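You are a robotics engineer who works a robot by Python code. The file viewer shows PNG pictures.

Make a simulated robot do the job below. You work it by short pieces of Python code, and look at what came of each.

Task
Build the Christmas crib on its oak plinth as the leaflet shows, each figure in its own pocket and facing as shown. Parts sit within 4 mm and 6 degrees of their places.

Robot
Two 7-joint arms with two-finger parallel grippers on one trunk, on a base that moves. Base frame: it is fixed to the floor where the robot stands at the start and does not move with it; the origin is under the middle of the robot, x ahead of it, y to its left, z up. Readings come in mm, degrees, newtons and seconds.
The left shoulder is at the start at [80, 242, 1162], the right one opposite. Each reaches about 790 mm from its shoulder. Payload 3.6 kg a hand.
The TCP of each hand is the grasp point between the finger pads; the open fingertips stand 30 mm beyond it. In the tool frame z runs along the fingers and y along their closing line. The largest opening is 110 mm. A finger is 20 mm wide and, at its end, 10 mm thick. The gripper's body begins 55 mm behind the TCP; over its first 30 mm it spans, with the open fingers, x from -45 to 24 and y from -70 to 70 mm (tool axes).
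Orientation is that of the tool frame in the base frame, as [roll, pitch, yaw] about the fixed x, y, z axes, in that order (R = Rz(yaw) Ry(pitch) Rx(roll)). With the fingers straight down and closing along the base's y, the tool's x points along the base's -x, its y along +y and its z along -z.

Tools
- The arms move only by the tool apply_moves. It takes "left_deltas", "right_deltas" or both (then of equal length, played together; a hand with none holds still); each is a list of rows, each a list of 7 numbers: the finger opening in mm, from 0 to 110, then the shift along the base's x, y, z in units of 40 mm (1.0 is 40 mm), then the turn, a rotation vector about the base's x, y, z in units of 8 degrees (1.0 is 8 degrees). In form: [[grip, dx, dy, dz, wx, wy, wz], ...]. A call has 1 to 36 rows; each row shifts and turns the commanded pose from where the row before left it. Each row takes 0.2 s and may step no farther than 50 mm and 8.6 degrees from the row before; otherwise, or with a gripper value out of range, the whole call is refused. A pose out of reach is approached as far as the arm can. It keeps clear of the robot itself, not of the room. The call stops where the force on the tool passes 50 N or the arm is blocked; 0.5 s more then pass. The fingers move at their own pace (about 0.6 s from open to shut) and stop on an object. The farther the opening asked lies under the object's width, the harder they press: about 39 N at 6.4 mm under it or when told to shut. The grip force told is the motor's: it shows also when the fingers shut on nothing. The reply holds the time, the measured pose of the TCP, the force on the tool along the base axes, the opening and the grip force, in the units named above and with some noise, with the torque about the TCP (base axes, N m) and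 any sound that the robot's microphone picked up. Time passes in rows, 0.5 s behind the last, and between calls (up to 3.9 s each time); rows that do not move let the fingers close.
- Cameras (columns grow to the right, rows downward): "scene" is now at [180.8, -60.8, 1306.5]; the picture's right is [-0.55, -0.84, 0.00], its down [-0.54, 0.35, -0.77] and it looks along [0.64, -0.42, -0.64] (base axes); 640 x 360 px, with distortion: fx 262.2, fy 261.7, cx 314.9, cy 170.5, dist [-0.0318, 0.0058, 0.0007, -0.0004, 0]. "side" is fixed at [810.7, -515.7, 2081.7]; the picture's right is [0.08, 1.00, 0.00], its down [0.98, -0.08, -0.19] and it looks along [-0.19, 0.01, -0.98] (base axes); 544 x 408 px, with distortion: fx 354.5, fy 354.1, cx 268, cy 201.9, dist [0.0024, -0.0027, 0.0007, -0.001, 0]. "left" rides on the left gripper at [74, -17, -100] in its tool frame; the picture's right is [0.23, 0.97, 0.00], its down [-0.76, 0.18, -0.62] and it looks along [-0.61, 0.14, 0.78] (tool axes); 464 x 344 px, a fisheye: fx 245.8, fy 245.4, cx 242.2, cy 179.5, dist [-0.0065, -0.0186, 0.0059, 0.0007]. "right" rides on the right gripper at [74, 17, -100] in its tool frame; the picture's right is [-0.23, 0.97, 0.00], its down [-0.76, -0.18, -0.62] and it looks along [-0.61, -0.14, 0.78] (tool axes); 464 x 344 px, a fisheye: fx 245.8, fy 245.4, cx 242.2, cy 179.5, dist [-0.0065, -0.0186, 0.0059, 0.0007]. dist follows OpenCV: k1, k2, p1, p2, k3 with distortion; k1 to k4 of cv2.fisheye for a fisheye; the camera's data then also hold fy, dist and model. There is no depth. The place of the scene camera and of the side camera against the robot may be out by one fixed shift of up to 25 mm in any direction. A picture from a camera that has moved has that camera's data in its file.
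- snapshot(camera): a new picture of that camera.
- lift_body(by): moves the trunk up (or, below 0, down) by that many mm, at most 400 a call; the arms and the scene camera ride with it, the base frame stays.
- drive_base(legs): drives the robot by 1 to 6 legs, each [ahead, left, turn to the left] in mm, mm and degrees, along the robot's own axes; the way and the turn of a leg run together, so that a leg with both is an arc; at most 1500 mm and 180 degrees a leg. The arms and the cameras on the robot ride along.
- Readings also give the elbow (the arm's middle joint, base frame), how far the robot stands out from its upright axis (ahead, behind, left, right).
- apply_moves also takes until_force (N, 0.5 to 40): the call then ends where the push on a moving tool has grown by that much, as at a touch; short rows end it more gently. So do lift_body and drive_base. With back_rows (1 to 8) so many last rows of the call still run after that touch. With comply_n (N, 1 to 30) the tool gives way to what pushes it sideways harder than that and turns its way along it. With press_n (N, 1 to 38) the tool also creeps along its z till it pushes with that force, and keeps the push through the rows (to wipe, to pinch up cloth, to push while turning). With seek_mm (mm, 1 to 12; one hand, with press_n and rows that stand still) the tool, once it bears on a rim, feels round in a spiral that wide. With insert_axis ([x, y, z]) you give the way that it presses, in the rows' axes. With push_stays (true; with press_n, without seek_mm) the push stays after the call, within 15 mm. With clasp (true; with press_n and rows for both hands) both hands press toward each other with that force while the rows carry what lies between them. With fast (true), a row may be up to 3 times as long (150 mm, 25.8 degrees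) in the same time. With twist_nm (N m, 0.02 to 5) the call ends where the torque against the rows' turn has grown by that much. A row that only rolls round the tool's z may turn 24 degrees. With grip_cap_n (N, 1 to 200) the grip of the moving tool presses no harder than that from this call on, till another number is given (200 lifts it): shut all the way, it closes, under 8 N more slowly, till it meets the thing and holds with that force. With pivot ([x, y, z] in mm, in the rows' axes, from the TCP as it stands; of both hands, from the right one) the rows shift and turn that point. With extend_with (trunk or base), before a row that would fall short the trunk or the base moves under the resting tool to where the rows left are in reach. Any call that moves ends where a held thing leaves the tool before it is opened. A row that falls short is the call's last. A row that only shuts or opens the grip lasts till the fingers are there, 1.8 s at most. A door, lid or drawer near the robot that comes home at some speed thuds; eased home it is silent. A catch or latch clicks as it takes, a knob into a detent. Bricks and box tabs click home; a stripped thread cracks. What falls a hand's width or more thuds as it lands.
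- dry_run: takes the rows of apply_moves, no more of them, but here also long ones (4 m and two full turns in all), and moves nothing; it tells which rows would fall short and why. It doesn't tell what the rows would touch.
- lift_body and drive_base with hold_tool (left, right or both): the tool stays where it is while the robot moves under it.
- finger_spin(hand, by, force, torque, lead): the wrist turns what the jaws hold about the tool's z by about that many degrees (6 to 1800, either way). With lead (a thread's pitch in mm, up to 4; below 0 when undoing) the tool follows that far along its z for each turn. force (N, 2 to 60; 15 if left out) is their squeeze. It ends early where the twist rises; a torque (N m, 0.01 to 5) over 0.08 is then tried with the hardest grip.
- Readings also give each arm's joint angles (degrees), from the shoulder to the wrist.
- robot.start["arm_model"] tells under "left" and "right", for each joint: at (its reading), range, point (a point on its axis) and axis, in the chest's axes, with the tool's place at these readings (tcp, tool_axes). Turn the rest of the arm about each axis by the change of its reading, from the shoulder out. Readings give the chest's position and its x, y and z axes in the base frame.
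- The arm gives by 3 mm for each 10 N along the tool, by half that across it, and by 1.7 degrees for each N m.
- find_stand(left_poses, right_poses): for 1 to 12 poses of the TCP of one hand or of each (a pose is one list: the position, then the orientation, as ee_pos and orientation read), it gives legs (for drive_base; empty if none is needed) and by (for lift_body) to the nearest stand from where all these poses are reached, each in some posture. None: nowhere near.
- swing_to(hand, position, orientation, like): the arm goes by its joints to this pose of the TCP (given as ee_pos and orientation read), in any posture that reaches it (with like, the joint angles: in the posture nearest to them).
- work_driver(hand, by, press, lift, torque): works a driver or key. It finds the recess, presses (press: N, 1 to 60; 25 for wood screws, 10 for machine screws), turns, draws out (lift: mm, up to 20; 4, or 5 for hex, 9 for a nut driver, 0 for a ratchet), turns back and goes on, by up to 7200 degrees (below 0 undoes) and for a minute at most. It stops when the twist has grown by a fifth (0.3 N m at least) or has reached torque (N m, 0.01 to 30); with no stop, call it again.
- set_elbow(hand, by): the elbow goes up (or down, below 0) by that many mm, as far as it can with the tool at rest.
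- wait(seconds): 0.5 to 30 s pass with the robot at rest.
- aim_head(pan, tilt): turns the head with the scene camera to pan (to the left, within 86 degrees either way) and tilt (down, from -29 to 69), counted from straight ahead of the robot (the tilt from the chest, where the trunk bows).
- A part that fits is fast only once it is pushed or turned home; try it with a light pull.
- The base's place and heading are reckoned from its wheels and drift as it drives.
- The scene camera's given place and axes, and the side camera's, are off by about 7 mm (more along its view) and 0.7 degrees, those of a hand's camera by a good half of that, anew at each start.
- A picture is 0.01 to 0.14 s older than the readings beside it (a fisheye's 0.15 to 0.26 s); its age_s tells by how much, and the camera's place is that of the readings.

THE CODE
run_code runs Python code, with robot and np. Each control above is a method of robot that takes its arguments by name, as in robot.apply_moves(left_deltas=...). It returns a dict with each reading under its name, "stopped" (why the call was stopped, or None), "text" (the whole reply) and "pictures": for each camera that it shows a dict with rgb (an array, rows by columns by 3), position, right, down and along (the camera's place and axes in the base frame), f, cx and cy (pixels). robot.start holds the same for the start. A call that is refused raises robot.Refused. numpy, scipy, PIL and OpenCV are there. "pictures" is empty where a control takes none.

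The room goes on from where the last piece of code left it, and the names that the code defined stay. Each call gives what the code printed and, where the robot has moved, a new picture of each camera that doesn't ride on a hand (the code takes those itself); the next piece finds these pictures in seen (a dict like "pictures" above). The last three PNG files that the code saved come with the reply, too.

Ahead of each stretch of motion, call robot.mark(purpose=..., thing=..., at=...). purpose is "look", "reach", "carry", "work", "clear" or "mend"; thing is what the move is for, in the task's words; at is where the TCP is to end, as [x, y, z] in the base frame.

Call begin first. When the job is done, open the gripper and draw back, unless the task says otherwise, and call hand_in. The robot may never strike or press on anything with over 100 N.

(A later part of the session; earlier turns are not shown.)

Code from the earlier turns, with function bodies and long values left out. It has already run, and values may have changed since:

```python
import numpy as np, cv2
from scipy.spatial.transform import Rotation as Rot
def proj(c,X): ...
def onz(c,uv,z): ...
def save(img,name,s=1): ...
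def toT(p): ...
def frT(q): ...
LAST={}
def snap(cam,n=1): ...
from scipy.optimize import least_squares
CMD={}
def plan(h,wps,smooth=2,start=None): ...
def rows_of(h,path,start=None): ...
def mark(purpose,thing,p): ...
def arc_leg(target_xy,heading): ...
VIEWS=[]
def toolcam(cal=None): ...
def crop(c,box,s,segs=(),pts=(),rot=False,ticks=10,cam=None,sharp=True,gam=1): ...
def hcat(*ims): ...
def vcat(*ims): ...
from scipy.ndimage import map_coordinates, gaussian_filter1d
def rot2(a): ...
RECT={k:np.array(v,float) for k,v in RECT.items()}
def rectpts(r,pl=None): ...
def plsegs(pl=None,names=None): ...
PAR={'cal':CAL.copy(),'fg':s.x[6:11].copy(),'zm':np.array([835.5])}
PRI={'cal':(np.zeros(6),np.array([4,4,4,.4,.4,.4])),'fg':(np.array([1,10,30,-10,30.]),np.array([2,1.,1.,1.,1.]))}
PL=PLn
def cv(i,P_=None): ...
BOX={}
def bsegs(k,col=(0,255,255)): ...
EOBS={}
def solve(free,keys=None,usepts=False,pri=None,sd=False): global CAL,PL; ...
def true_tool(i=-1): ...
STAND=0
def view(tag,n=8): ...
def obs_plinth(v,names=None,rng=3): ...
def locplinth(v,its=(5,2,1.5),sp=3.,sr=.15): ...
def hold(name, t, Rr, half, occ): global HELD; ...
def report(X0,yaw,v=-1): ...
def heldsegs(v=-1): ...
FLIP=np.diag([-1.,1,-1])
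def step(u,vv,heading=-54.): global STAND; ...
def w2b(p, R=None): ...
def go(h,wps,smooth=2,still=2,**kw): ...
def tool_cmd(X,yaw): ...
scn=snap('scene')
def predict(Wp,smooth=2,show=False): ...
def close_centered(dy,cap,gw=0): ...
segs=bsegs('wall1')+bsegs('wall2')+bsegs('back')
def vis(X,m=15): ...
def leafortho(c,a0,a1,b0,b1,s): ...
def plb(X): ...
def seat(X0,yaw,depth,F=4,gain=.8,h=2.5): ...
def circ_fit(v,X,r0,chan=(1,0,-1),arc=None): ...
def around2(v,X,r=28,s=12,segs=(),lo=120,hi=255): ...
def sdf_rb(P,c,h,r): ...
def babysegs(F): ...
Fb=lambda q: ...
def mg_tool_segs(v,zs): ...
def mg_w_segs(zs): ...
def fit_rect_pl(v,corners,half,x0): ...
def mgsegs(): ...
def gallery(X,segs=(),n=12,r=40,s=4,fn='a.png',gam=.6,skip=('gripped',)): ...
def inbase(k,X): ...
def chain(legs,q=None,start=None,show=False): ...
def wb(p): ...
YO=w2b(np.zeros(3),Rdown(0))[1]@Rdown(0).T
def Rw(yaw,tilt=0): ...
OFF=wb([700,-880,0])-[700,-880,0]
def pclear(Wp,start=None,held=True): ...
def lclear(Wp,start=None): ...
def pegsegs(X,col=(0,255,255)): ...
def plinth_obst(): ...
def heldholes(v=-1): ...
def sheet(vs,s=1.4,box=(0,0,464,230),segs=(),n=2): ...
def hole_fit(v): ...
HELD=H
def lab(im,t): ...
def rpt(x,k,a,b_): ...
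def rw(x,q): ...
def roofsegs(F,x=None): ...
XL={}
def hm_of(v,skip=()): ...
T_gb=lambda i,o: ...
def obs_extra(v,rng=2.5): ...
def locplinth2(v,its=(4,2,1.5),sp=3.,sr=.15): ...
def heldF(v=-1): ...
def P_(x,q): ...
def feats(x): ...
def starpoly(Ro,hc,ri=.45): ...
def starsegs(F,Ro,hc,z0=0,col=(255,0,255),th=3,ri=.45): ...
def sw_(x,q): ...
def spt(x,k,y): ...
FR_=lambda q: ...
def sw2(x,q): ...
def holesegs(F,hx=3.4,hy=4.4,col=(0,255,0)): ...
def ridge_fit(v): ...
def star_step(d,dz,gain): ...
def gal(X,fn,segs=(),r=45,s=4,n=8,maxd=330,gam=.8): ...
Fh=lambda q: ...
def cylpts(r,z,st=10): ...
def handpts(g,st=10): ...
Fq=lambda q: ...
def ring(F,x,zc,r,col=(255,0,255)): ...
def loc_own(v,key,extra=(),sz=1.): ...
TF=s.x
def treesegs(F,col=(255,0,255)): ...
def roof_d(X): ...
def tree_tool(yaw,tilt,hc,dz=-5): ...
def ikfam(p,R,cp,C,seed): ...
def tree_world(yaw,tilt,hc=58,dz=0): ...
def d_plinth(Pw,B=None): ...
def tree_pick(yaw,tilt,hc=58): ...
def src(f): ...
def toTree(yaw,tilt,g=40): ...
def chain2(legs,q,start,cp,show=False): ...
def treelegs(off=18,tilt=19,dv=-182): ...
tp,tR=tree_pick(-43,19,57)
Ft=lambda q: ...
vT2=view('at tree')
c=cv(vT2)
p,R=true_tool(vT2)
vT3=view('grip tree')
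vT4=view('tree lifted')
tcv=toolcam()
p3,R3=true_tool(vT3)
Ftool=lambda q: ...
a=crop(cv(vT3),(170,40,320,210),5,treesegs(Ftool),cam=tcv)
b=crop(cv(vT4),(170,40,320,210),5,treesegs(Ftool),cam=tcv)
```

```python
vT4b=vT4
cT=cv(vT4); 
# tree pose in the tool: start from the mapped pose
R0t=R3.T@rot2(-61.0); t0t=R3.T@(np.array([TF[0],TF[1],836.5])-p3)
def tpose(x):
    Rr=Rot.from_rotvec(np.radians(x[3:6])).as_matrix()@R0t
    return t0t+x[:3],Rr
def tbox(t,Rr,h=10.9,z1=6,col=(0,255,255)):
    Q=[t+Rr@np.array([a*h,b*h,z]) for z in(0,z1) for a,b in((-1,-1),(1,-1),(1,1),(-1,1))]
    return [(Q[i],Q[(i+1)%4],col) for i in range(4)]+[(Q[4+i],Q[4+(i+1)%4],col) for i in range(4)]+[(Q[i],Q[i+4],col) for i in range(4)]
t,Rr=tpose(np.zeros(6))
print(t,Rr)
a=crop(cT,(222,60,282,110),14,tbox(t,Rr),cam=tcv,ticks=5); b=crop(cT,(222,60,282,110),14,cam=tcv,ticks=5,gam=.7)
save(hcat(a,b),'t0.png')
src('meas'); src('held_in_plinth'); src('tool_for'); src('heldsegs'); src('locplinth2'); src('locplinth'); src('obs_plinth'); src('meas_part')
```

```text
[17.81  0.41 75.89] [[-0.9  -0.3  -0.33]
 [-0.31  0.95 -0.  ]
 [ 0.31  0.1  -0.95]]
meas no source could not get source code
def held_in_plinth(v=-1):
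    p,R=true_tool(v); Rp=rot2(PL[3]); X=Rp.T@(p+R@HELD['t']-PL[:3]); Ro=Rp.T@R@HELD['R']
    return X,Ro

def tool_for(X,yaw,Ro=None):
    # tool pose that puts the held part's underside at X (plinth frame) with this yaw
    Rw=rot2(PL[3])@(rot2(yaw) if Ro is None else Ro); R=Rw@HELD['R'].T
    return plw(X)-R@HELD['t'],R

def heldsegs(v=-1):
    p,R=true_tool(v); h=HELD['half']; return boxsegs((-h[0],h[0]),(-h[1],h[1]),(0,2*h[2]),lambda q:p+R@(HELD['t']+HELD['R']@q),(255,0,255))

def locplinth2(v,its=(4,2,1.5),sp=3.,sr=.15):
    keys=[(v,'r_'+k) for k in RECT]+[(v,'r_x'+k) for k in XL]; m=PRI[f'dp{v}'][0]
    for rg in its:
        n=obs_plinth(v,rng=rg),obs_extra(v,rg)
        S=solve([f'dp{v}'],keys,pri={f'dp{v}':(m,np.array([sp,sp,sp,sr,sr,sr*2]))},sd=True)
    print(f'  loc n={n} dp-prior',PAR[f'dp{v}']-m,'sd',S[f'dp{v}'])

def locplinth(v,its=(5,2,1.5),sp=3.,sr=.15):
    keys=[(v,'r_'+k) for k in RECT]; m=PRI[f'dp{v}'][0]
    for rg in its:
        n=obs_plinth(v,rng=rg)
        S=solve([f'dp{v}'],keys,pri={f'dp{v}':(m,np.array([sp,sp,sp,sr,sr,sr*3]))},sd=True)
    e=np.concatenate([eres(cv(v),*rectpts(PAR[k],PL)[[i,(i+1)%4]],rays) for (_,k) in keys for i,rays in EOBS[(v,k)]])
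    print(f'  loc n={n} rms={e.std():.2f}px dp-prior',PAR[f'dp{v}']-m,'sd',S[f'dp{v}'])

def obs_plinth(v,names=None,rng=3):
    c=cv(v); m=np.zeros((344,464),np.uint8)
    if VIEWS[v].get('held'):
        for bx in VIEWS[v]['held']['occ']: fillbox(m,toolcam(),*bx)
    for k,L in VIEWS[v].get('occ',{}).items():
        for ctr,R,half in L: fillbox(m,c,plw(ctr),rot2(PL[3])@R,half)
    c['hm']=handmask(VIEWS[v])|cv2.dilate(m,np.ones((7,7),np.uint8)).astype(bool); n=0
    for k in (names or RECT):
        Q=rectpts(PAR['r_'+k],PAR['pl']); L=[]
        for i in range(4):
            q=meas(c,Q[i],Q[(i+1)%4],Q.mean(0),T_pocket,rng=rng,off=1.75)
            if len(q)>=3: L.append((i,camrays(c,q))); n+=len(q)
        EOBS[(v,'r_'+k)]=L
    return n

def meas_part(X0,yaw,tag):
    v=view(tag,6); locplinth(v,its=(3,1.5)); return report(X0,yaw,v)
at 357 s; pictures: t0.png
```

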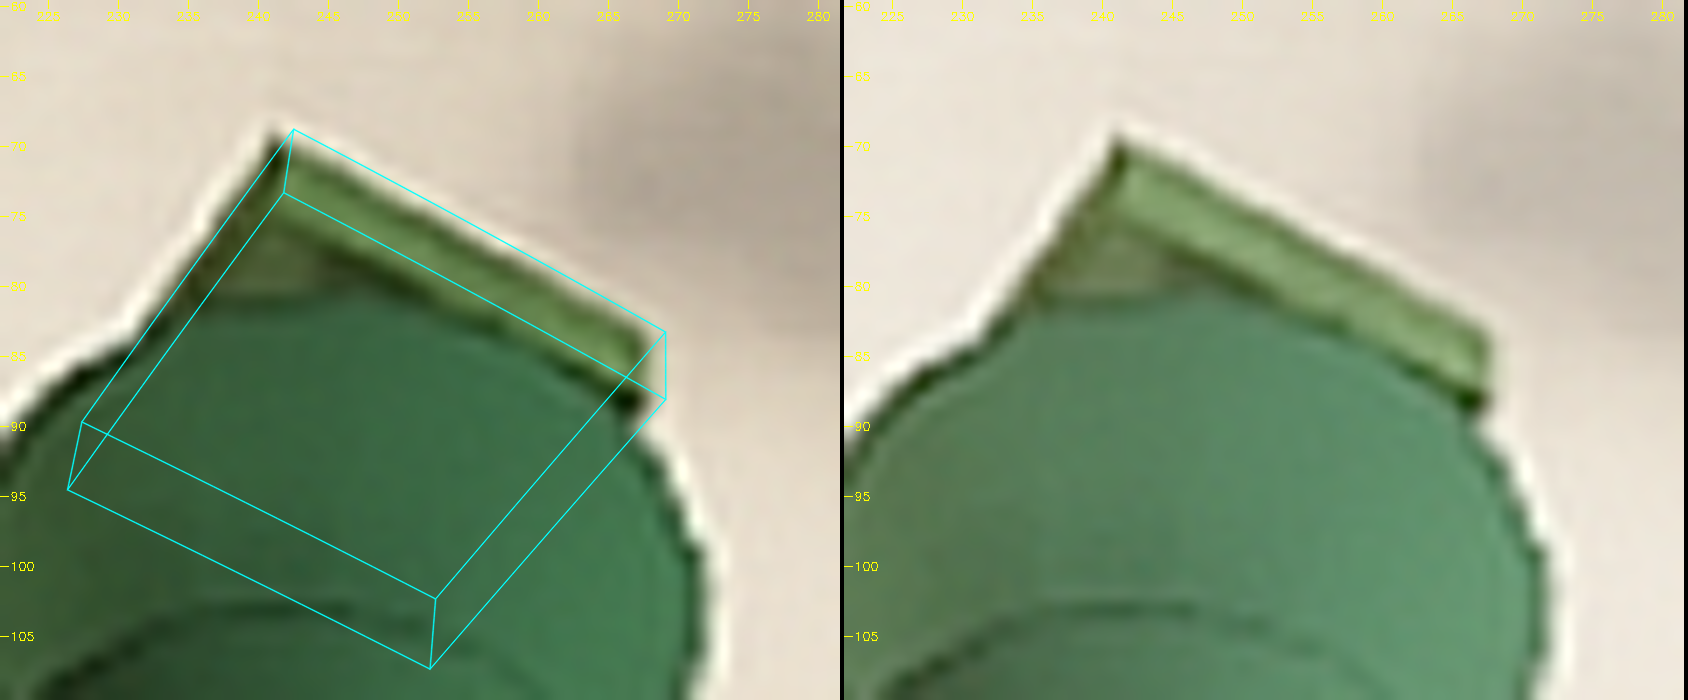

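```python
def edge_sub(img,a,b,rng=2.5,n=12,sign=1,chan=(0.3,0.3,0.4)):
    G=np.asarray(img,float)@np.array(chan); a=np.array(a,float); b=np.array(b,float); d=(b-a)/np.linalg.norm(b-a); nn=np.array([-d[1],d[0]]); out=[]
    s=np.arange(-rng-1,rng+1.01,.1)
    for f_ in np.linspace(0,1,n):
        p=a+(b-a)*f_; pr=np.mean([map_coordinates(G,[(p[1]+d[1]*k+nn[1]*s),(p[0]+d[0]*k+nn[0]*s)],order=3) for k in(-.5,0,.5)],0)
        g=np.gradient(gaussian_filter1d(pr,4))*sign; m=np.abs(s)<=rng; i=np.argmax(np.where(m,g,-1e9)); out.append(p+nn*s[i])
    return np.array(out)
def fit_tree_base(v,x0=np.zeros(6)):
    img=VIEWS[v]['rgb']
    def corners(x):
        t,Rr=tpose(x); return [t+Rr@np.array([a*10.9,b*10.9,z]) for z in(0,6) for a,b in((-1,-1),(1,-1),(1,1),(-1,1))]
    x=x0.copy()
    for it in range(2):
        Q=corners(x); U=np.array([proj(tcv,q)[0] for q in Q])
        # near edge: corners 0..3 with x=-1 ; which is which
        spec=[(3,0,.1,.9),(3,2,.1,.5),(0,4,.25,.7)] if U[3][0]<U[0][0] else [(0,3,.1,.9),(0,1,.1,.5),(3,7,.25,.7)]
        E=[]
        ctr=U.mean(0)
        for i,j,f0,f1 in spec:
            a=U[i]+(U[j]-U[i])*f0; b=U[i]+(U[j]-U[i])*f1; d=(b-a)/np.linalg.norm(b-a); nn=np.array([-d[1],d[0]]); sg=1 if nn@((a+b)/2-ctr)>0 else -1
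            E.append((i,j,edge_sub(img,a,b,n=max(3,int(np.linalg.norm(b-a)/1.5)),sign=sg)))
        def f(y):
            xx=np.r_[R0t@y[:3],R0t@y[3:6]]; U=np.array([proj(tcv,q)[0] for q in corners(xx)]); r=[]
            for i,j,P_ in E:
                d=(U[j]-U[i]); d/=np.linalg.norm(d); r.append(((P_-U[i])@np.array([-d[1],d[0]]))/.25)
            t,Rr=tpose(xx); tip=proj(tcv,t+Rr@[0,0,81.8])[0]
            return np.concatenate(r+[y/np.array([3,3,.6,.7,.7,3]),[(t+Rr@[0,0,54.8])[1]/.3]])
        s=least_squares(f,np.zeros(6)); x=np.r_[R0t@s.x[:3],R0t@s.x[3:6]]
    print('tree frame shift/rot',s.x,'rms',s.fun[:-7].std()*.25)
    return x,E
xT,E_=fit_tree_base(vT4)
t,Rr=tpose(xT); print(t,np.degrees(Rot.from_matrix(FLIP@Rr).as_rotvec()))
a=crop(cT,(222,60,282,110),14,tbox(t,Rr),pts=[p for e in E_ for p in e[2]],cam=tcv,ticks=5)
b=crop(cT,(190,60,300,200),5,tbox(t,Rr)+treesegs(lambda q:t+Rr@np.array(q,float)),cam=tcv)
save(hcat(a,b),'t0.png')
```

```text
tree frame shift/rot [ 0.93 -0.31 -0.54 -0.21 -0.14  0.33] rms 0.11567852702577233
[17.25 -0.18 76.66] [ -3.11  18.72 -17.75]
at 357 s; pictures: t0.png
```

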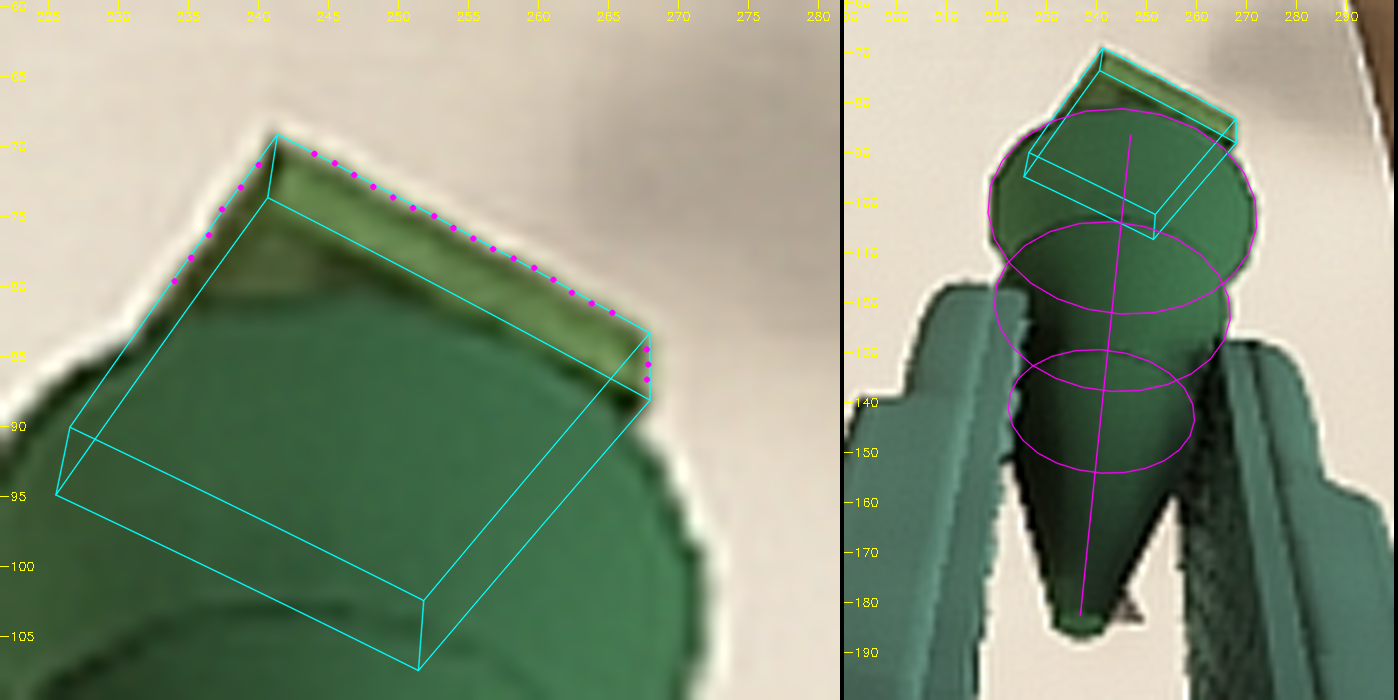

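```python
hold('tree',t,Rr,(10.9,10.9,3),[((0,0,3),(10.9,10.9,3)),((0,0,24),(17,17,6)),((0,0,42),(13,13,12)),((0,0,68),(8,8,14))])
print(sorted({(tuple(np.round(toT(V['base'][:2]))),V['base'][2],V['stand']) for V in VIEWS if 'base' in V}))
print({k:LAST[k] for k in LAST if 'stand' in k or 'out' in k or 'right_e' in k or 'elbow' in k})
scn=snap('scene',4)
def fl(u,vv,z=0): return np.r_[frT([u,vv]),z]
segs=[]
for u in(-700,-600,-500,-400,-300,-200,-100,0):
    segs.append((fl(u,-900),fl(u,-2200),(0,255,255)))
for vv in range(-900,-2300,-200): segs.append((fl(-700,vv),fl(0,vv),(0,255,255)))
print(toT(np.array(LAST['right_ee_pos'][:2])))
save(crop(scn,(0,0,640,360),2,segs,ticks=0,sharp=False),'t0.png')
```

```text
Traceback (most recent call last):
  File "code207", line 2, in <module>
    print(sorted({(tuple(np.round(toT(V['base'][:2]))),V['base'][2],V['stand']) for V in VIEWS if 'base' in V}))
                                                                    ~^^^^^^^^^
KeyError: 'stand'
at 357 s; pictures: none, as the robot has not moved
```

```python
print(sorted({(tuple(np.round(toT(V['base'][:2])).tolist()),V['base'][2],V.get('stand',0)) for V in VIEWS if 'base' in V}))
print({k:LAST[k] for k in LAST if 'stand' in k or 'out' in k or 'right_e' in k or 'elbow' in k})
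scn=snap('scene',4)
def fl(u,vv,z=0): return np.r_[frT([u,vv]),z]
segs=[]
for u in(-800,-700,-600,-500,-400,-300,-200,-100,0):
    segs.append((fl(u,-1100),fl(u,-2300),(0,255,255) if u else (255,0,0)))
for vv in range(-1100,-2400,-200): segs.append((fl(-800,vv),fl(0,vv),(0,255,255)))
print(toT(np.array(LAST['right_ee_pos'][:2])))
save(crop(scn,(0,0,640,360),2,segs,ticks=0,sharp=False),'t0.png')
```

```text
[((-293.0, -606.0), -54.3, 0), ((-280.0, -743.0), -54.3, 1), ((-280.0, -743.0), -54.2, 1), ((-277.0, -589.0), -69.3, 2), ((-277.0, -588.0), -69.4, 2)]
{'left_elbow': [367.4, -287.7, 1049.7], 'right_ee_pos': [-218.3, -1046.5, 1085.7], 'right_elbow': [-410.0, -846.0, 1196.2], 'stands out': [370.0, 378.0, 694.0, 621.0], "right joints allow a turn about the tool's z of": [150.0, -260.0], "left joints allow a turn about the tool's z of": [150.0, -210.0]}
[ -483.19 -1094.  ]
at 357 s; pictures: t0.png
```

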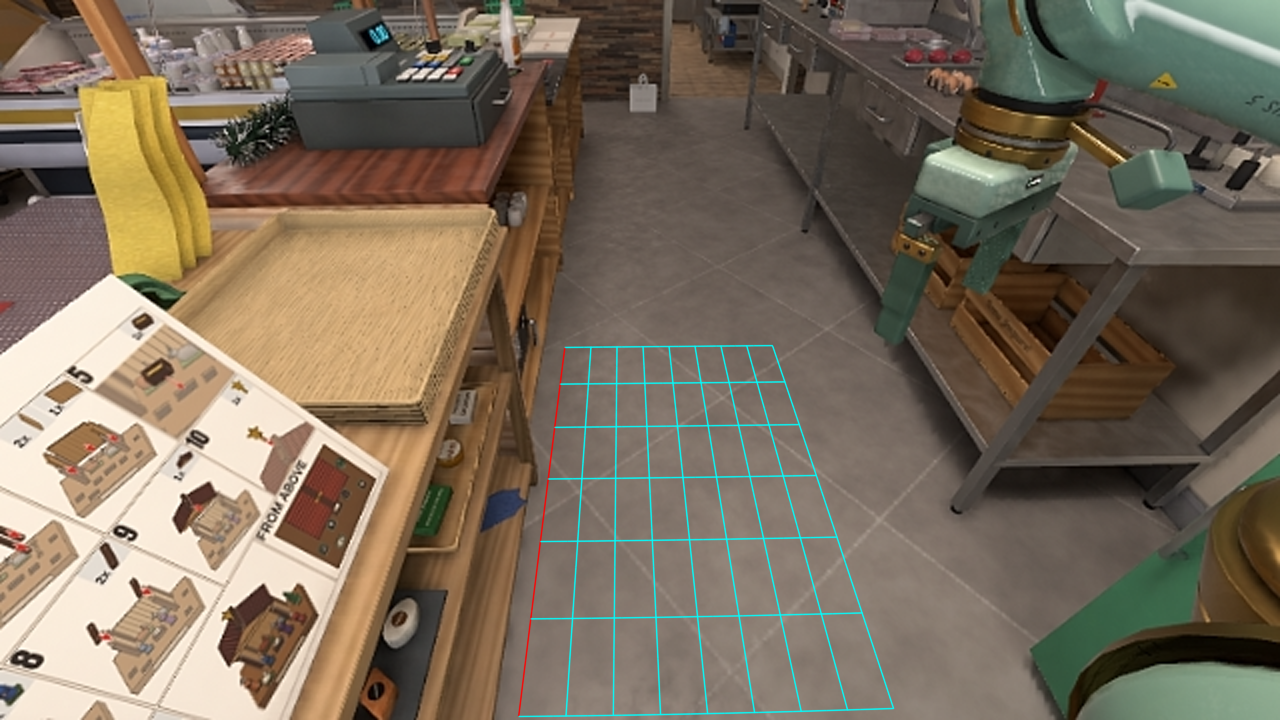

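```python
print(arc_leg(frT([-277,-770]),-69.3))
r=step(-277,-770,-69.3)
print(LAST['left_joint angles'],LAST['left_grip_force'] if 'left_grip_force' in LAST else None, CMD['left'][2])
vT5=view('tree after step')
a=crop(cv(vT5),(0,0,464,260),3,tbox(HELD['t'],HELD['R']),cam=tcv,ticks=0)
save(a,'t0.png')
```

```text
[153.1481223895071, -97.07299321539415, 0.0]
None [49.8, -767.1, -69.1] [-276.75 -766.4 ] shoulder [ 305.2  -753.87 1164.  ] tcp [558.6, -292.3, 941.1] [-179.9, 19.0, 137.4] w 20.6
[-53.8, 19.3, 121.3, 61.5, 117.1, -135.9, -30.5] None 0.0
view 128 tree after step
at 359 s; pictures: scene, side, t0.png
```

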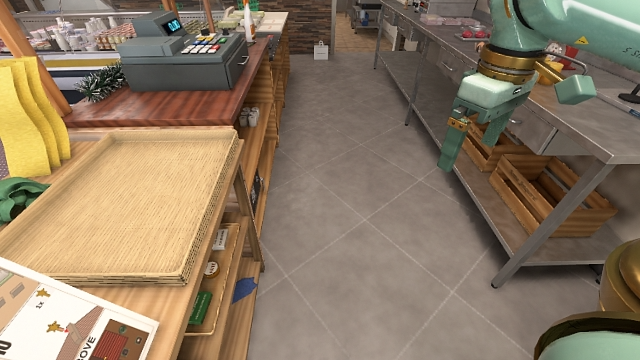

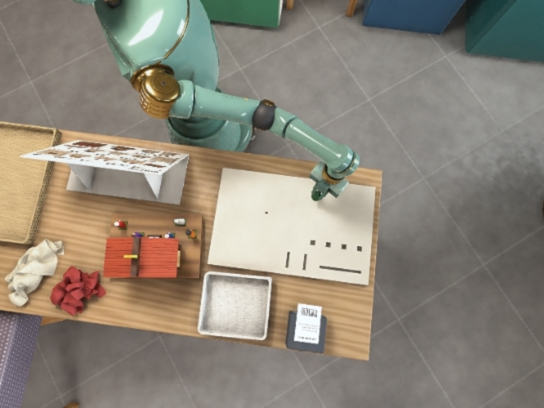

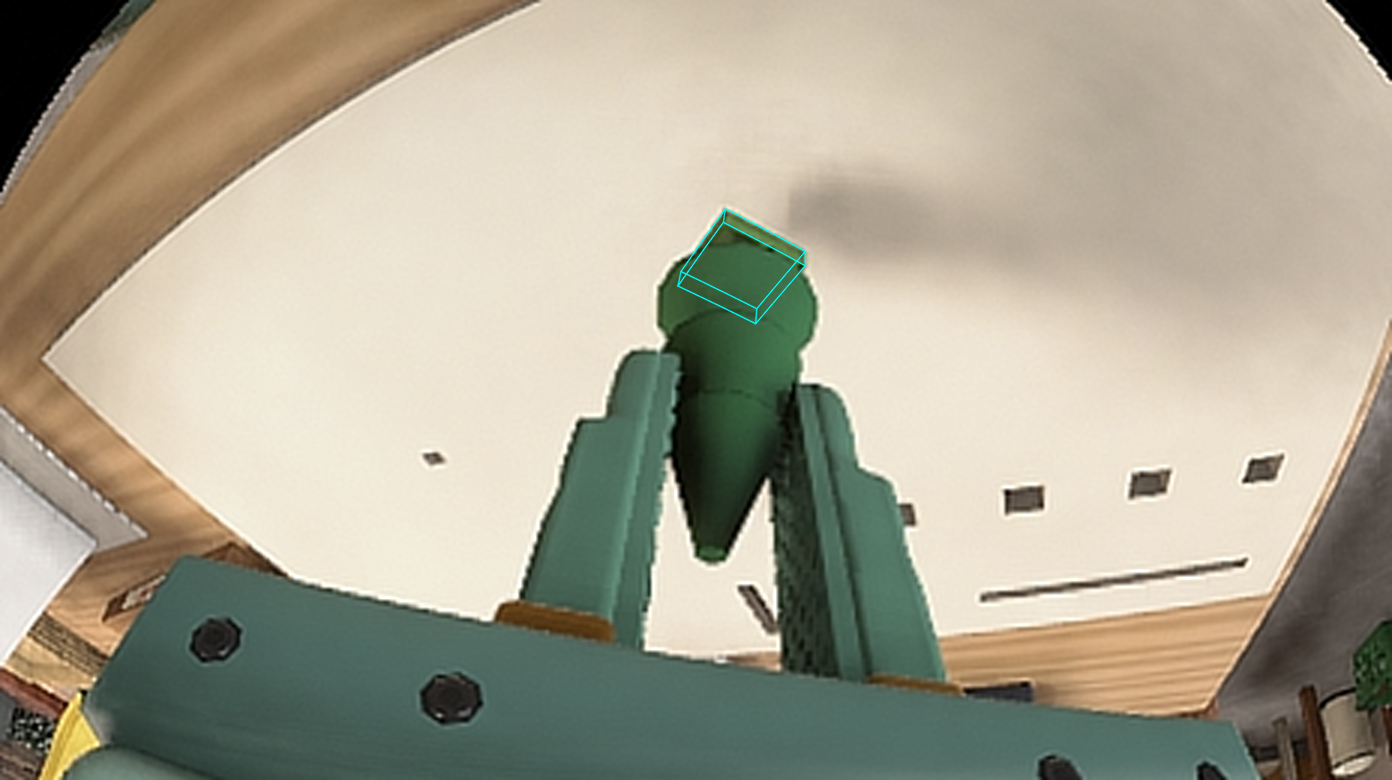

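```python
print(STAND,[k for k in PAR if k.startswith('b_') or k.startswith('st')], PAR['st2'],PAR['st3'])
def darkctr(v,uv,r=9):
    G=np.asarray(VIEWS[v]['rgb'],float).mean(2); x0,y0=int(round(uv[0]))-r,int(round(uv[1]))-r+2
    Wn=G[y0:y0+2*r-3,x0:x0+2*r+1]; bg=np.median(np.r_[Wn[0],Wn[-1],Wn[:,0],Wn[:,-1]]); w=np.clip(bg-Wn-25,0,60)
    yy,xx=np.mgrid[:Wn.shape[0],:Wn.shape[1]]; return np.array([(w*xx).sum()/w.sum()+x0,(w*yy).sum()/w.sum()+y0])
for uv in [(144.5,152.5),(341,166),(383,161),(421,156)]:
    q=darkctr(vT5,uv,10); print(q,onz(cv(vT5),q,836.5))
for k in PAR:
    if k.startswith('b_'): print(k,PAR[k][:3])
```

```text
3 ['b_ox', 'b_donkey', 'b_king', 'b_sheep', 'b_shepherd', 'b_mary', 'b_beam1', 'b_joseph', 'b_beam2', 'b_postD', 'b_postC', 'b_postB', 'b_postA', 'st1', 'st2', 'b_sockB', 'b_sockC', 'b_sockD', 'b_wall1', 'b_wall2', 'b_back', 'b_manger', 'b_baby', 'b_tree', 'st3'] [-0.34 -1.62 -0.16] [-0.34 -1.62 -0.16]
[144.16 152.33] [[ 601.83 -470.93  836.5 ]]
[340.9  166.06] [[ 726.5  -264.59  836.5 ]]
[382.58 160.74] [[ 736.52 -211.83  836.5 ]]
[420.54 156.01] [[ 746.78 -158.93  836.5 ]]
b_ox [ 585.2  -320.91 -160.48]
b_donkey [ 633.35 -271.96  -24.19]
b_king [ 551.06 -242.28  -29.57]
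b_sheep [ 685.73 -432.44  147.99]
b_shepherd [ 672.48 -498.16  179.47]
b_mary [ 763.11 -551.45   79.37]
b_beam1 [ 535.48 -409.19   12.1 ]
b_joseph [ 702.76 -151.6   -86.05]
b_beam2 [ 696.88 -263.4    82.8 ]
b_postD [ 720.52 -325.9   -10.54]
b_postC [ 731.11 -272.34  -10.43]
b_postB [ 741.96 -218.33  -10.29]
b_postA [ 753.57 -163.89  -10.43]
b_sockB [ 742.72 -218.15  -11.36]
b_sockC [ 732.05 -271.9   -11.47]
b_sockD [ 721.23 -325.66  -11.64]
b_wall1 [ 785.47 -359.23  -11.5 ]
b_wall2 [ 774.56 -418.14  -11.5 ]
b_back [ 819.4  -237.85   78.5 ]
b_manger [ 781.19 -238.79  -78.3 ]
b_baby [ 675.   -346.92  129.84]
b_tree [ 599.35 -125.96  -61.  ]
at 359 s; pictures: none, as the robot has not moved
```

```python
for v_,L_ in [(124,[(206,184),(242,179)]),(125,[(243,198)]),(118,[]),]:
    for uv in L_:
        q=darkctr(v_,uv,11); print(v_,q,onz(cv(v_),q,836.5))
print(BOX['sockB'])
sg=lambda: sum([bsegs(k) for k in('sockB','sockC','sockD')],[])
a=crop(cv(124),(180,160,270,220),8,sg()); b=crop(cv(vT5),(290,140,440,200),8,sg())
save(vcat(a,b),'t0.png')
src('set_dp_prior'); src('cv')
```

```text
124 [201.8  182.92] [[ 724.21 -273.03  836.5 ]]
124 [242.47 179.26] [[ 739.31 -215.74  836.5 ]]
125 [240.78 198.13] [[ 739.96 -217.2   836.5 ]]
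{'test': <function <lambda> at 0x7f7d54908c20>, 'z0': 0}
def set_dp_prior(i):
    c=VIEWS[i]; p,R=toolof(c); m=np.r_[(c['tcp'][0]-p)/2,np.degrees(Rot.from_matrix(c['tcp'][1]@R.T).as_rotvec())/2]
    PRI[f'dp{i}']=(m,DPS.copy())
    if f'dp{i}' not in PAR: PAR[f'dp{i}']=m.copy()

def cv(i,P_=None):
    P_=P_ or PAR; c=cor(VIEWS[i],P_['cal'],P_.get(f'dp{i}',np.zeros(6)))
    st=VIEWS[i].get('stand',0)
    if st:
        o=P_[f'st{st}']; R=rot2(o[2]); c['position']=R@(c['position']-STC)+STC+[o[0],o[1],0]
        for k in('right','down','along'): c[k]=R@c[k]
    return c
at 359 s; pictures: t0.png
```

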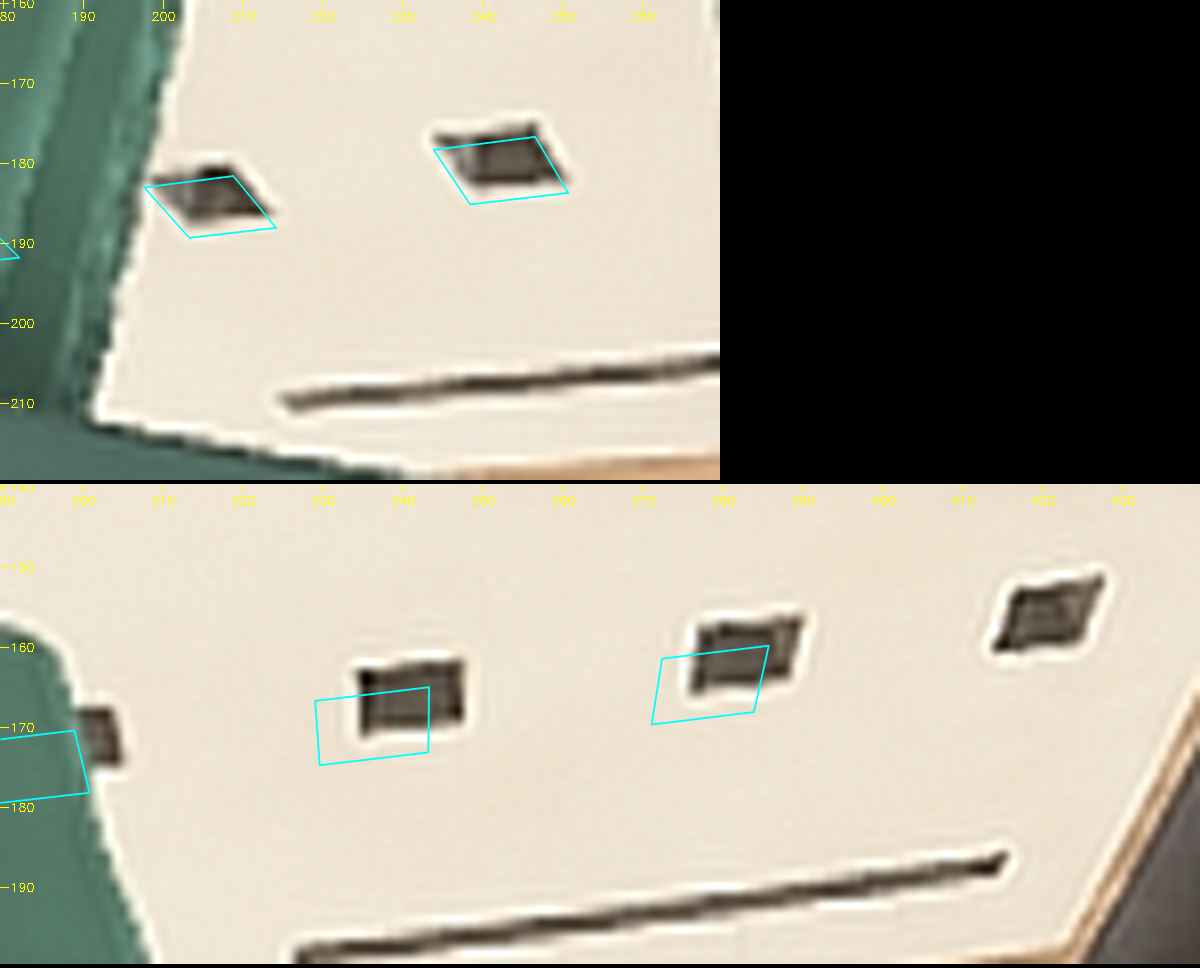

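```python
print(YO,OFF)
PAR['st3'][:2]+=[2.8,-5.0]; PRI['st3']=(PAR['st3'].copy(),np.array([4,4,.5]))
def upd():
    global YO,OFF
    YO=w2b(np.zeros(3),np.eye(3))[1]; OFF=wb(PL[:3])-PL[:3]
upd(); print(YO,OFF)
cpN=np.array(LAST['chest position']); CaN=np.array(LAST['chest axes'])
XT=np.array([-15,-135.]); print(RECT.get('tree'))
pf,Rf=tool_cmd([XT[0],XT[1],-5],90); print(pf, np.degrees(np.arctan2(-Rf[1,0],-Rf[0,0])))
pc=CMD['left'][0]
def treecarry(x1=655,hz=60,dy=-14):
    ph,_=tool_cmd([XT[0],XT[1]+dy,hz],90)
    return [dict(p=pc+[15,-35,48],R=Rw(-53,16),v=35),
            dict(p=[x1,-560,1020],R=Rw(-122,6),v=48),
            dict(p=plb((-112,140,190)),R=Rw(-176,0),v=48),
            dict(p=plb((-120,-60,190)),R=Rw(-222,6),v=44),
            dict(p=plb((-92,-152,184)),R=Rw(-243,14),v=36),
            dict(p=tool_cmd([XT[0]-8,XT[1]+dy-4,hz+35],90)[0],R=Rf,v=30),
            dict(p=ph,v=22)]
Wc=treecarry()
_=chain2([('carry',Wc)],LAST['left_joint angles'],CMD['left'],cpN,show=True); pclear(Wc); lclear(Wc)
rows=rows_of('left',plan('left',Wc,2)); print(len(rows))
d=robot.dry_run(left_deltas=rows[:36]); print(d['text'][:600])
```

```text
[[ 1. -0.  0.]
 [ 0.  1.  0.]
 [ 0.  0.  1.]] [1.11 1.62 0.  ]
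[[ 1. -0.  0.]
 [ 0.  1.  0.]
 [ 0.  0.  1.]] [-1.7   6.73  0.  ]
[ -15.  -135.    23.8   23.8]
[  715.83 -1015.87   918.43] 103.75852996012534
     [ -55.   19.  120.   63.  119. -137.  -29.] [ 329. -462. 1052.] 0.0 210 [ 561. -298.  948.]
     [ -57.   19.  118.   67.  125. -140.  -26.] [ 326. -458. 1063.] 0.0 211 [ 567. -312.  968.]
     [ -60.   19.  115.   72.  132. -142.  -24.] [ 324. -454. 1074.] 0.0 212 [ 576. -335.  986.]
     [ -61.   19.  113.   78.  135. -143.  -25.] [ 324. -453. 1077.] 0.0 212 [ 585. -360.  994.]
     [ -61.   19.  111.   83.  138. -144.  -25.] [ 327. -453. 1079.] 0.0 211 [ 595. -387.  997.]
     [ -62.   20.  109.   87.  140. -145.  -27.] [ 333. -453. 1081.] 0.0 211 [ 604. -414. 1001.]
     [ -62.   22.  107.   91.  142. -146.  -28.] [ 341. -453. 1083.] 0.0 211 [ 613. -440. 1004.]
     [ -63.   24.  106.   95.  144. -147.  -29.] [ 352. -454. 1087.] 0.0 210 [ 623. -467. 1008.]
     [ -63.   26.  104.   98.  146. -147.  -31.] [ 366. -455. 1091.] 0.0 209 [ 632. -494. 1011.]
     [ -64.   29.  103.  100.  147. -148.  -32.] [ 381. -458. 1095.] 0.0 207 [ 641. -520. 1015.]
     [ -64.   32.  102.  103.  149. -150.  -33.] [ 399. -462. 1098.] 0.0 205 [ 650. -547. 1018.]
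     [ -64.   35.  101.  105.  150. -151.  -35.] [ 411. -466. 1101.] 0.0 203 [ 653. -573. 1021.]
     [ -64.   37.  100.  109.  151. -151.  -37.] [ 421. -470. 1100.] 0.0 201 [ 651. -597. 1023.]
     [ -63.   39.   99.  113.  152. -152.  -39.] [ 431. -474. 1100.] 0.0 199 [ 648. -622. 1026.]
     [ -62.   41.   99.  116.  153. -152.  -41.] [ 443. -480. 1100.] 0.0 196 [ 646. -646. 1028.]
     [ -62.   44.   98.  118.  154. -153.  -43.] [ 456. -487. 1101.] 0.0 193 [ 643. -670. 1030.]
     [ -61.   47.   96.  121.  155. -154.  -45.] [ 471. -495. 1101.] 0.0 188 [ 640. -695. 1032.]
     [ -60.   50.   95.  122.  155. -154.  -47.] [ 488. -507. 1103.] 0.0 181 [ 637. -721. 1034.]
     [ -58.   55.   92.  123.  156. -154.  -49.] [ 509. -523. 1106.] 0.0 167 [ 634. -751. 1035.]
     [ -56.   61.   88.  123.  157. -153.  -51.] [ 532. -544. 1110.] 0.0 155 [ 630. -785. 1035.]
     [ -53.   67.   83.  122.  156. -151.  -55.] [ 554. -570. 1116.] 0.0 145 [ 626. -819. 1035.]
     [ -48.   73.   77.  120.  155. -148.  -60.] [ 574. -597. 1124.] 0.0 136 [ 623. -853. 1035.]
     [ -45.   80.   71.  117.  152. -143.  -69.] [ 590. -626. 1139.] 0.0 123 [ 619. -888. 1035.]
     [ -44.   87.   66.  113.  149. -136.  -79.] [ 603. -657. 1160.] 0.0 114 [ 617. -922. 1035.]
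     [ -46.   95.   63.  106.  148. -130.  -90.] [ 612. -693. 1184.] 0.0 109 [ 621. -955. 1033.]
     [ -50.  104.   63.   98.  149. -127. -101.] [ 616. -735. 1203.] 0.0 107 [ 629. -988. 1031.]
     [ -54.  111.   64.   88.  150. -128. -111.] [ 614. -771. 1213.] 0.0 107 [  643. -1013.  1028.]
     [ -57.  115.   64.   79.  151. -130. -121.] [ 612. -797. 1214.] 0.0 106 [  667. -1025.  1024.]
     [ -61.  119.   66.   70.  150. -132. -130.] [ 609. -817. 1210.] 0.0 104 [  694. -1030.  1018.]
     [ -64.  121.   65.   64.  148. -130. -137.] [ 607. -829. 1204.] 0.0 101 [  709. -1032.  1004.]
     [ -64.  121.   62.   63.  146. -125. -142.] [ 606. -832. 1203.] 0.0 100 [  714. -1030.   989.]
     [ -64.  121.   60.   63.  146. -123. -143.] [ 606. -833. 1203.] 0.0 100 [  715. -1030.   983.]
carry: rows 32 arm-leaf 100 hand-leaf 75 low elbow [ 329. -462. 1052.] miss 0.0 J7 -143..-24 end [ -64.  121.   60.   63.  146. -123. -143.] [ 606. -833. 1203.]
  clearance hand [399, 390, 376, 352, 328, 304, 278, 250, 224, 198, 174, 152, 132, 115, 101, 90, 70, 56, 52, 50, 44, 41, 38, 41, 39, 37, 38, 38, 35, 26, 18, 17]
  clearance part [409, 395, 374, 350, 322, 294, 266, 239, 213, 188, 163, 140, 118, 98, 79, 59, 44, 33, 26, 24, 25, 27, 29, 30, 26, 24, 16, 17, 19, 19, 21, 21]
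  leaflet [424, 410, 391, 369, 347, 327, 307, 289, 271, 254, 236, 216, 193, 169, 147, 126, 108, 93, 84, 81, 79, 76, 75, 77, 86, 100, 119, 146, 173, 190, 196, 198] worst (75, [-45, 56, -55]) end (198, [-45, 56, -64])
32
every row is in reach
at 359 s; pictures: scene, side
```

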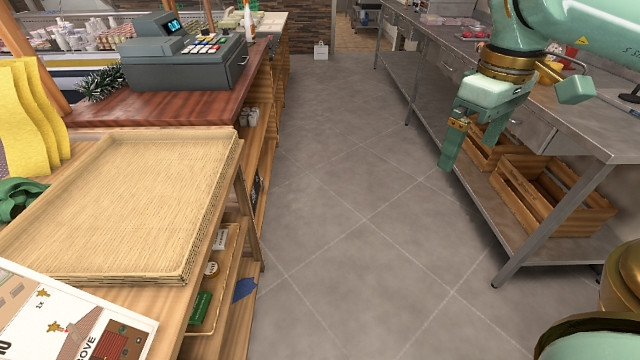

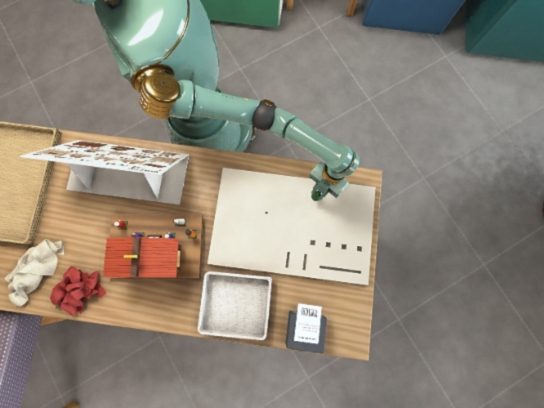

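```python
def treecarry(x1=657,hz=60,dy=-20):
    ph,_=tool_cmd([XT[0],XT[1]+dy,hz],90)
    return [dict(p=pc+[15,-35,48],R=Rw(-53,16),v=35),
            dict(p=[x1,-560,1020],R=Rw(-122,6),v=48),
            dict(p=plb((-114,140,192)),R=Rw(-176,0),v=48),
            dict(p=plb((-122,-60,192)),R=Rw(-222,6),v=44),
            dict(p=plb((-100,-162,186)),R=Rw(-243,14),v=36),
            dict(p=tool_cmd([XT[0]-10,XT[1]+dy-8,hz+35],90)[0],R=Rf,v=30),
            dict(p=ph,v=22)]
Wc=treecarry()
_=chain2([('carry',Wc)],LAST['left_joint angles'],CMD['left'],cpN); pclear(Wc)
print(len(plan('left',Wc,2)))
mark('carry','tree',pf)
r=go('left',Wc,still=2)
vT6=view('tree hover')
save(crop(cv(vT6),(0,0,464,260),3,plsegs()+heldsegs(vT6),ticks=0),'t0.png')
```

```text
carry: rows 33 arm-leaf 101 hand-leaf 73 low elbow [ 329. -462. 1052.] miss 0.0 J7 -144..-24 end [ -64.  123.   59.   61.  146. -123. -144.] [ 604. -839. 1204.]
  clearance hand [399, 391, 377, 354, 330, 306, 281, 254, 228, 203, 179, 157, 137, 120, 105, 96, 78, 62, 55, 53, 49, 44, 42, 43, 44, 43, 47, 47, 46, 44, 33, 25, 23]
  clearance part [409, 395, 375, 352, 324, 296, 269, 243, 217, 192, 168, 145, 124, 103, 85, 66, 50, 41, 30, 27, 26, 28, 30, 32, 32, 30, 32, 27, 28, 29, 27, 28, 27]
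33
t=365.7 stop=None p=[  715.  -1039.1   985.1] err=[ 0.61 -3.28  1.67] rerr=[ 0.08  0.06 -0.05] F=[0.27, -0.2, -0.35] tq=[-0.08, -0.01, 0.0] w=20.6 gf=15.1
   q [-61.5, 123.4, 55.4, 61.5, 147.6, -121.1, -145.5] elb [605.1, -842.4, 1209.8]
view 129 tree hover
at 366 s; pictures: scene, side, t0.png
```

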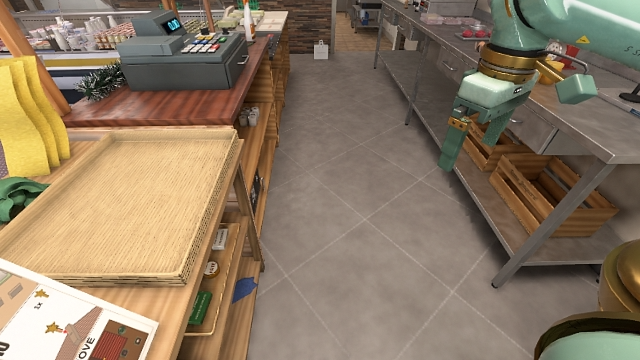

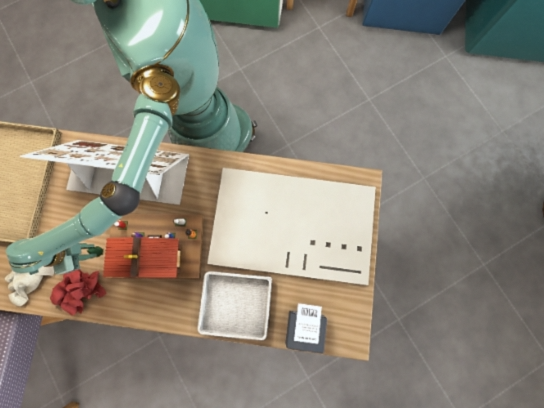

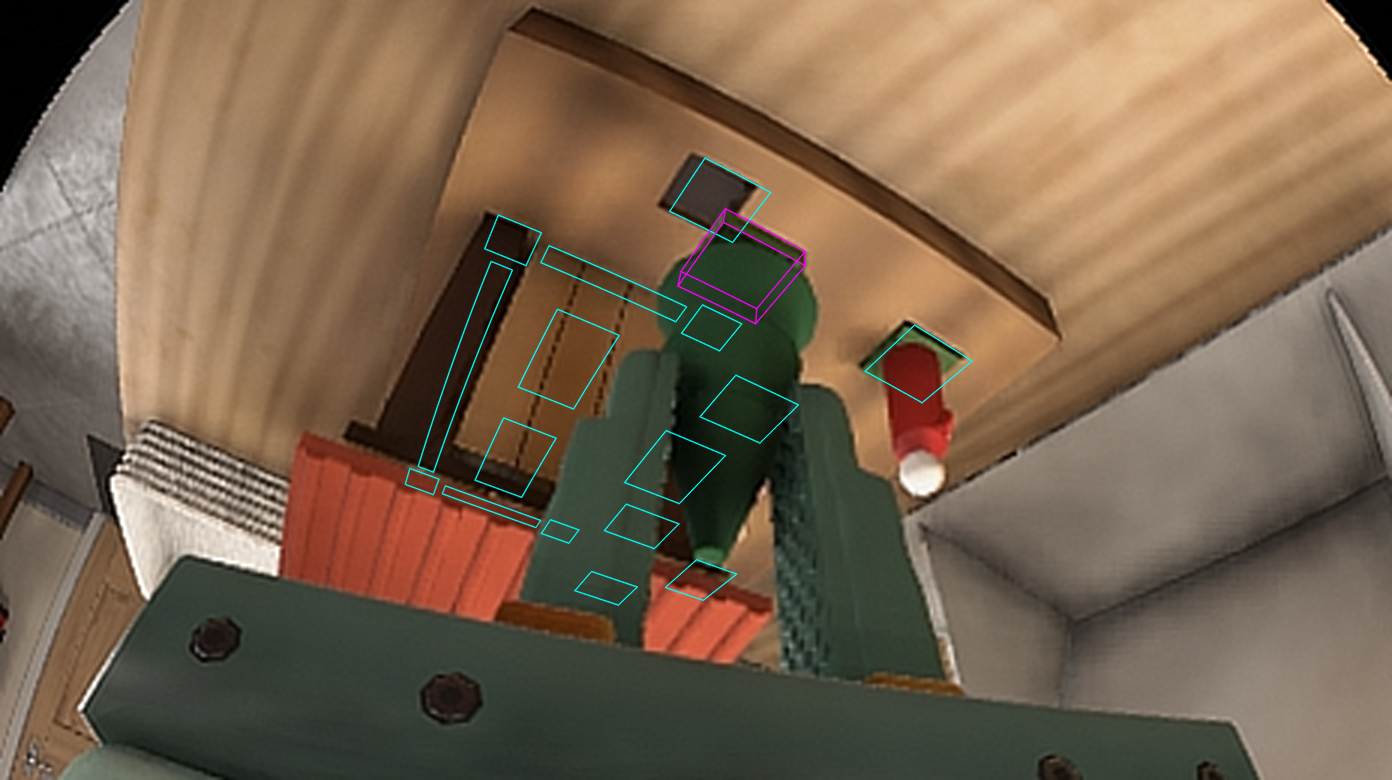

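```python
print(XL); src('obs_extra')
v=vT6
keys=[(v,'r_'+k) for k in RECT]+[(v,'r_x'+k) for k in XL]
for rg in(7,4,2,1.5):
    n=obs_plinth(v,rng=rg),obs_extra(v,min(rg,4)); S=solve([f'st{STAND}',f'dp{v}'],keys,sd=True)
    print(n,PAR['st3'],PAR[f'dp{v}']-PRI[f'dp{v}'][0])
print([(k,[(i,len(r_)) for i,r_ in EOBS[k]]) for k in keys if EOBS.get(k)])
upd()
report(XT,90,v)
xs=[]
for k in XL:
    Q=rectpts(XL[k]) if False else None
save(crop(cv(v),(130,0,370,160),6,plsegs()+heldsegs(v),ticks=0),'t0.png')
```

```text
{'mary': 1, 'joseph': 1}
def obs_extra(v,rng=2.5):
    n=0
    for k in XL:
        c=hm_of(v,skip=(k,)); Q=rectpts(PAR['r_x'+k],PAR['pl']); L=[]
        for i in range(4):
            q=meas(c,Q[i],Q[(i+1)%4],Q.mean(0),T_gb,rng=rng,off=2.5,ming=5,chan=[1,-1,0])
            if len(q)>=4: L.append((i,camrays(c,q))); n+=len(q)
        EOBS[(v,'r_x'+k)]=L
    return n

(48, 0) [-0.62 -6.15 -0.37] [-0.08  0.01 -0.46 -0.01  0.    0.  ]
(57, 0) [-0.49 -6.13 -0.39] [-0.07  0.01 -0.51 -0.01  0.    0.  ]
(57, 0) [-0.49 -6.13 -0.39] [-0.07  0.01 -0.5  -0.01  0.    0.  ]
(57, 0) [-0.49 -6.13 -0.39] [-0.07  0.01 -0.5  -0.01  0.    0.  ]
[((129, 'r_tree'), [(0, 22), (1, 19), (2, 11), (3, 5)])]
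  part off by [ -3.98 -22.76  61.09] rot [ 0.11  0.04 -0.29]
at 366 s; pictures: t0.png
```

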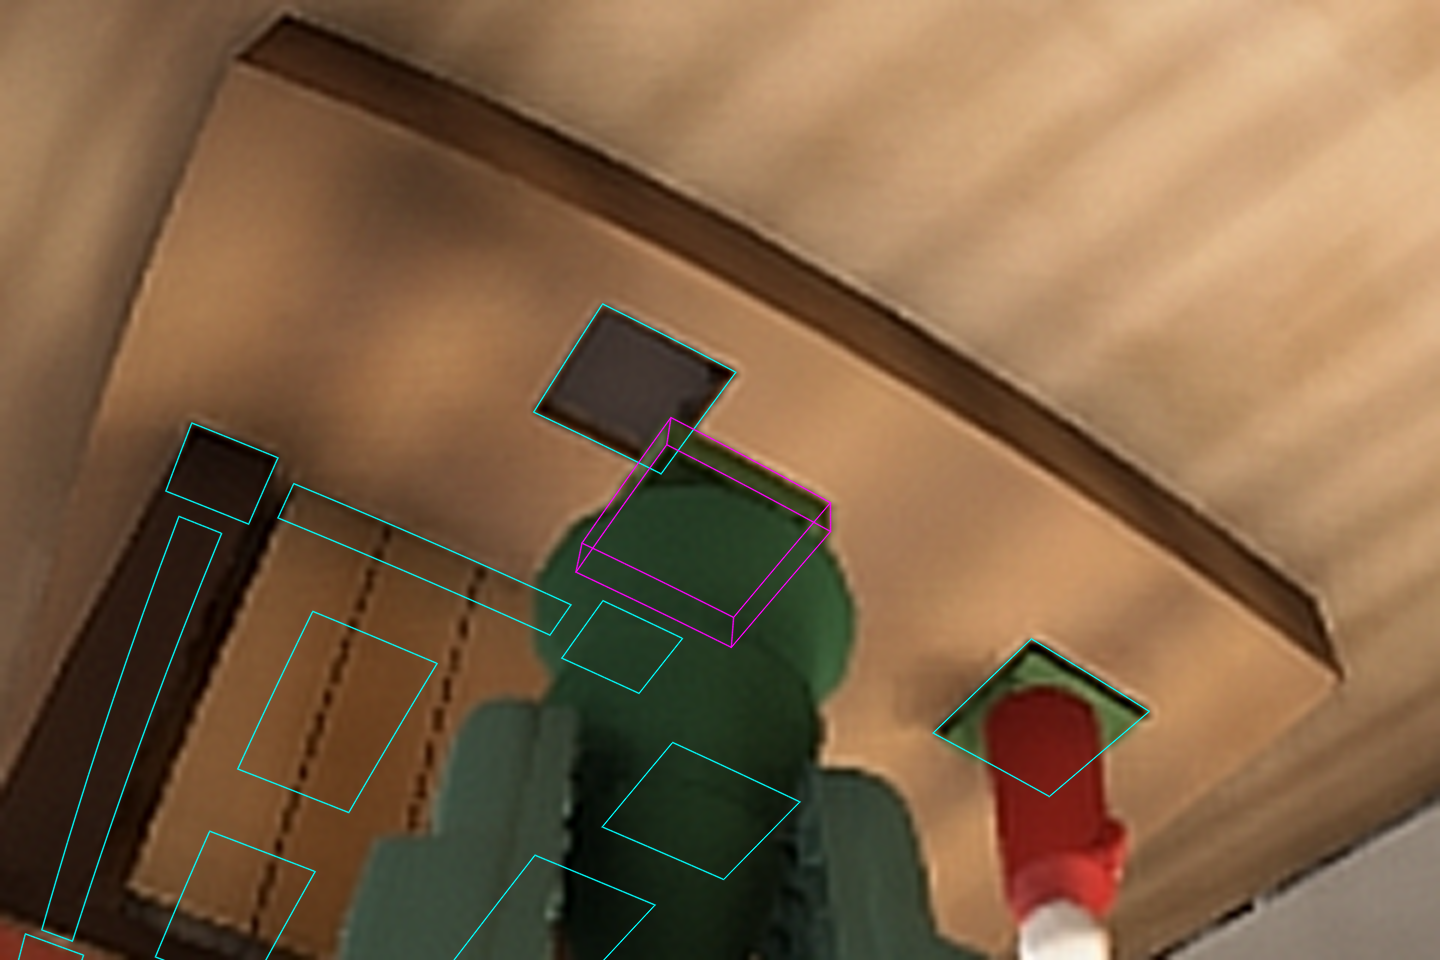

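```python
pa,Ra=tool_cmd([XT[0],XT[1]-7,30],90); pb,Rb_=tool_cmd([XT[0],XT[1],7],90)
Wd=[dict(p=pa,R=Ra,v=16),dict(p=pb,R=Rb_,v=11)]
pclear(Wd); predict(Wd)
pclear([dict(p=tool_cmd([XT[0],XT[1],-5],90)[0],v=4)],start=[pb,Rb_,0])
r=go('left',Wd,smooth=1,still=3)
vT7=view('tree over pocket')
v=vT7
locplinth(v,its=(3,1.5)); report(XT,90,v)
save(hcat(crop(cv(v),(205,40,295,120),10,plsegs()+heldsegs(v),ticks=5),crop(cv(v),(205,40,295,120),10,ticks=5)),'t0.png')
```

```text
clearance hand [22, 20, 17, 15, 15, 15, 15]
  clearance part [25, 23, 21, 17, 19, 22, 24]
  predict: arm-leaflet 97 hand-leaflet 199 lowest elbow 1198 miss 0.0 end q [ -64.  122.   49.   63.  143. -109. -153.] [ 608. -835. 1198.]
  clearance hand [15, 16, 16, 13, 12]
  clearance part [25, 25, 25, 25, 25]
t=367.9 stop=None p=[  720.3 -1018.2   929.3] err=[-0.18 -1.93 -1.13] rerr=[0.16 0.18 0.05] F=[-0.14, -0.17, -0.02] tq=[0.0, -0.02, 0.0] w=20.6 gf=14.7
   q [-64.0, 122.0, 48.4, 63.2, 143.3, -108.2, -153.3] elb [607.2, -834.9, 1198.9]
view 130 tree over pocket
Traceback (most recent call last):
  File "code215", line 8, in <module>
    locplinth(v,its=(3,1.5)); report(XT,90,v)
    ~~~~~~~~~^^^^^^^^^^^^^^^
  File "code30", line 37, in locplinth
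    e=np.concatenate([eres(cv(v),*rectpts(PAR[k],PL)[[i,(i+1)%4]],rays) for (_,k) in keys for i,rays in EOBS[(v,k)]])
ValueError: need at least one array to concatenate
at 368 s; pictures: scene, side
```

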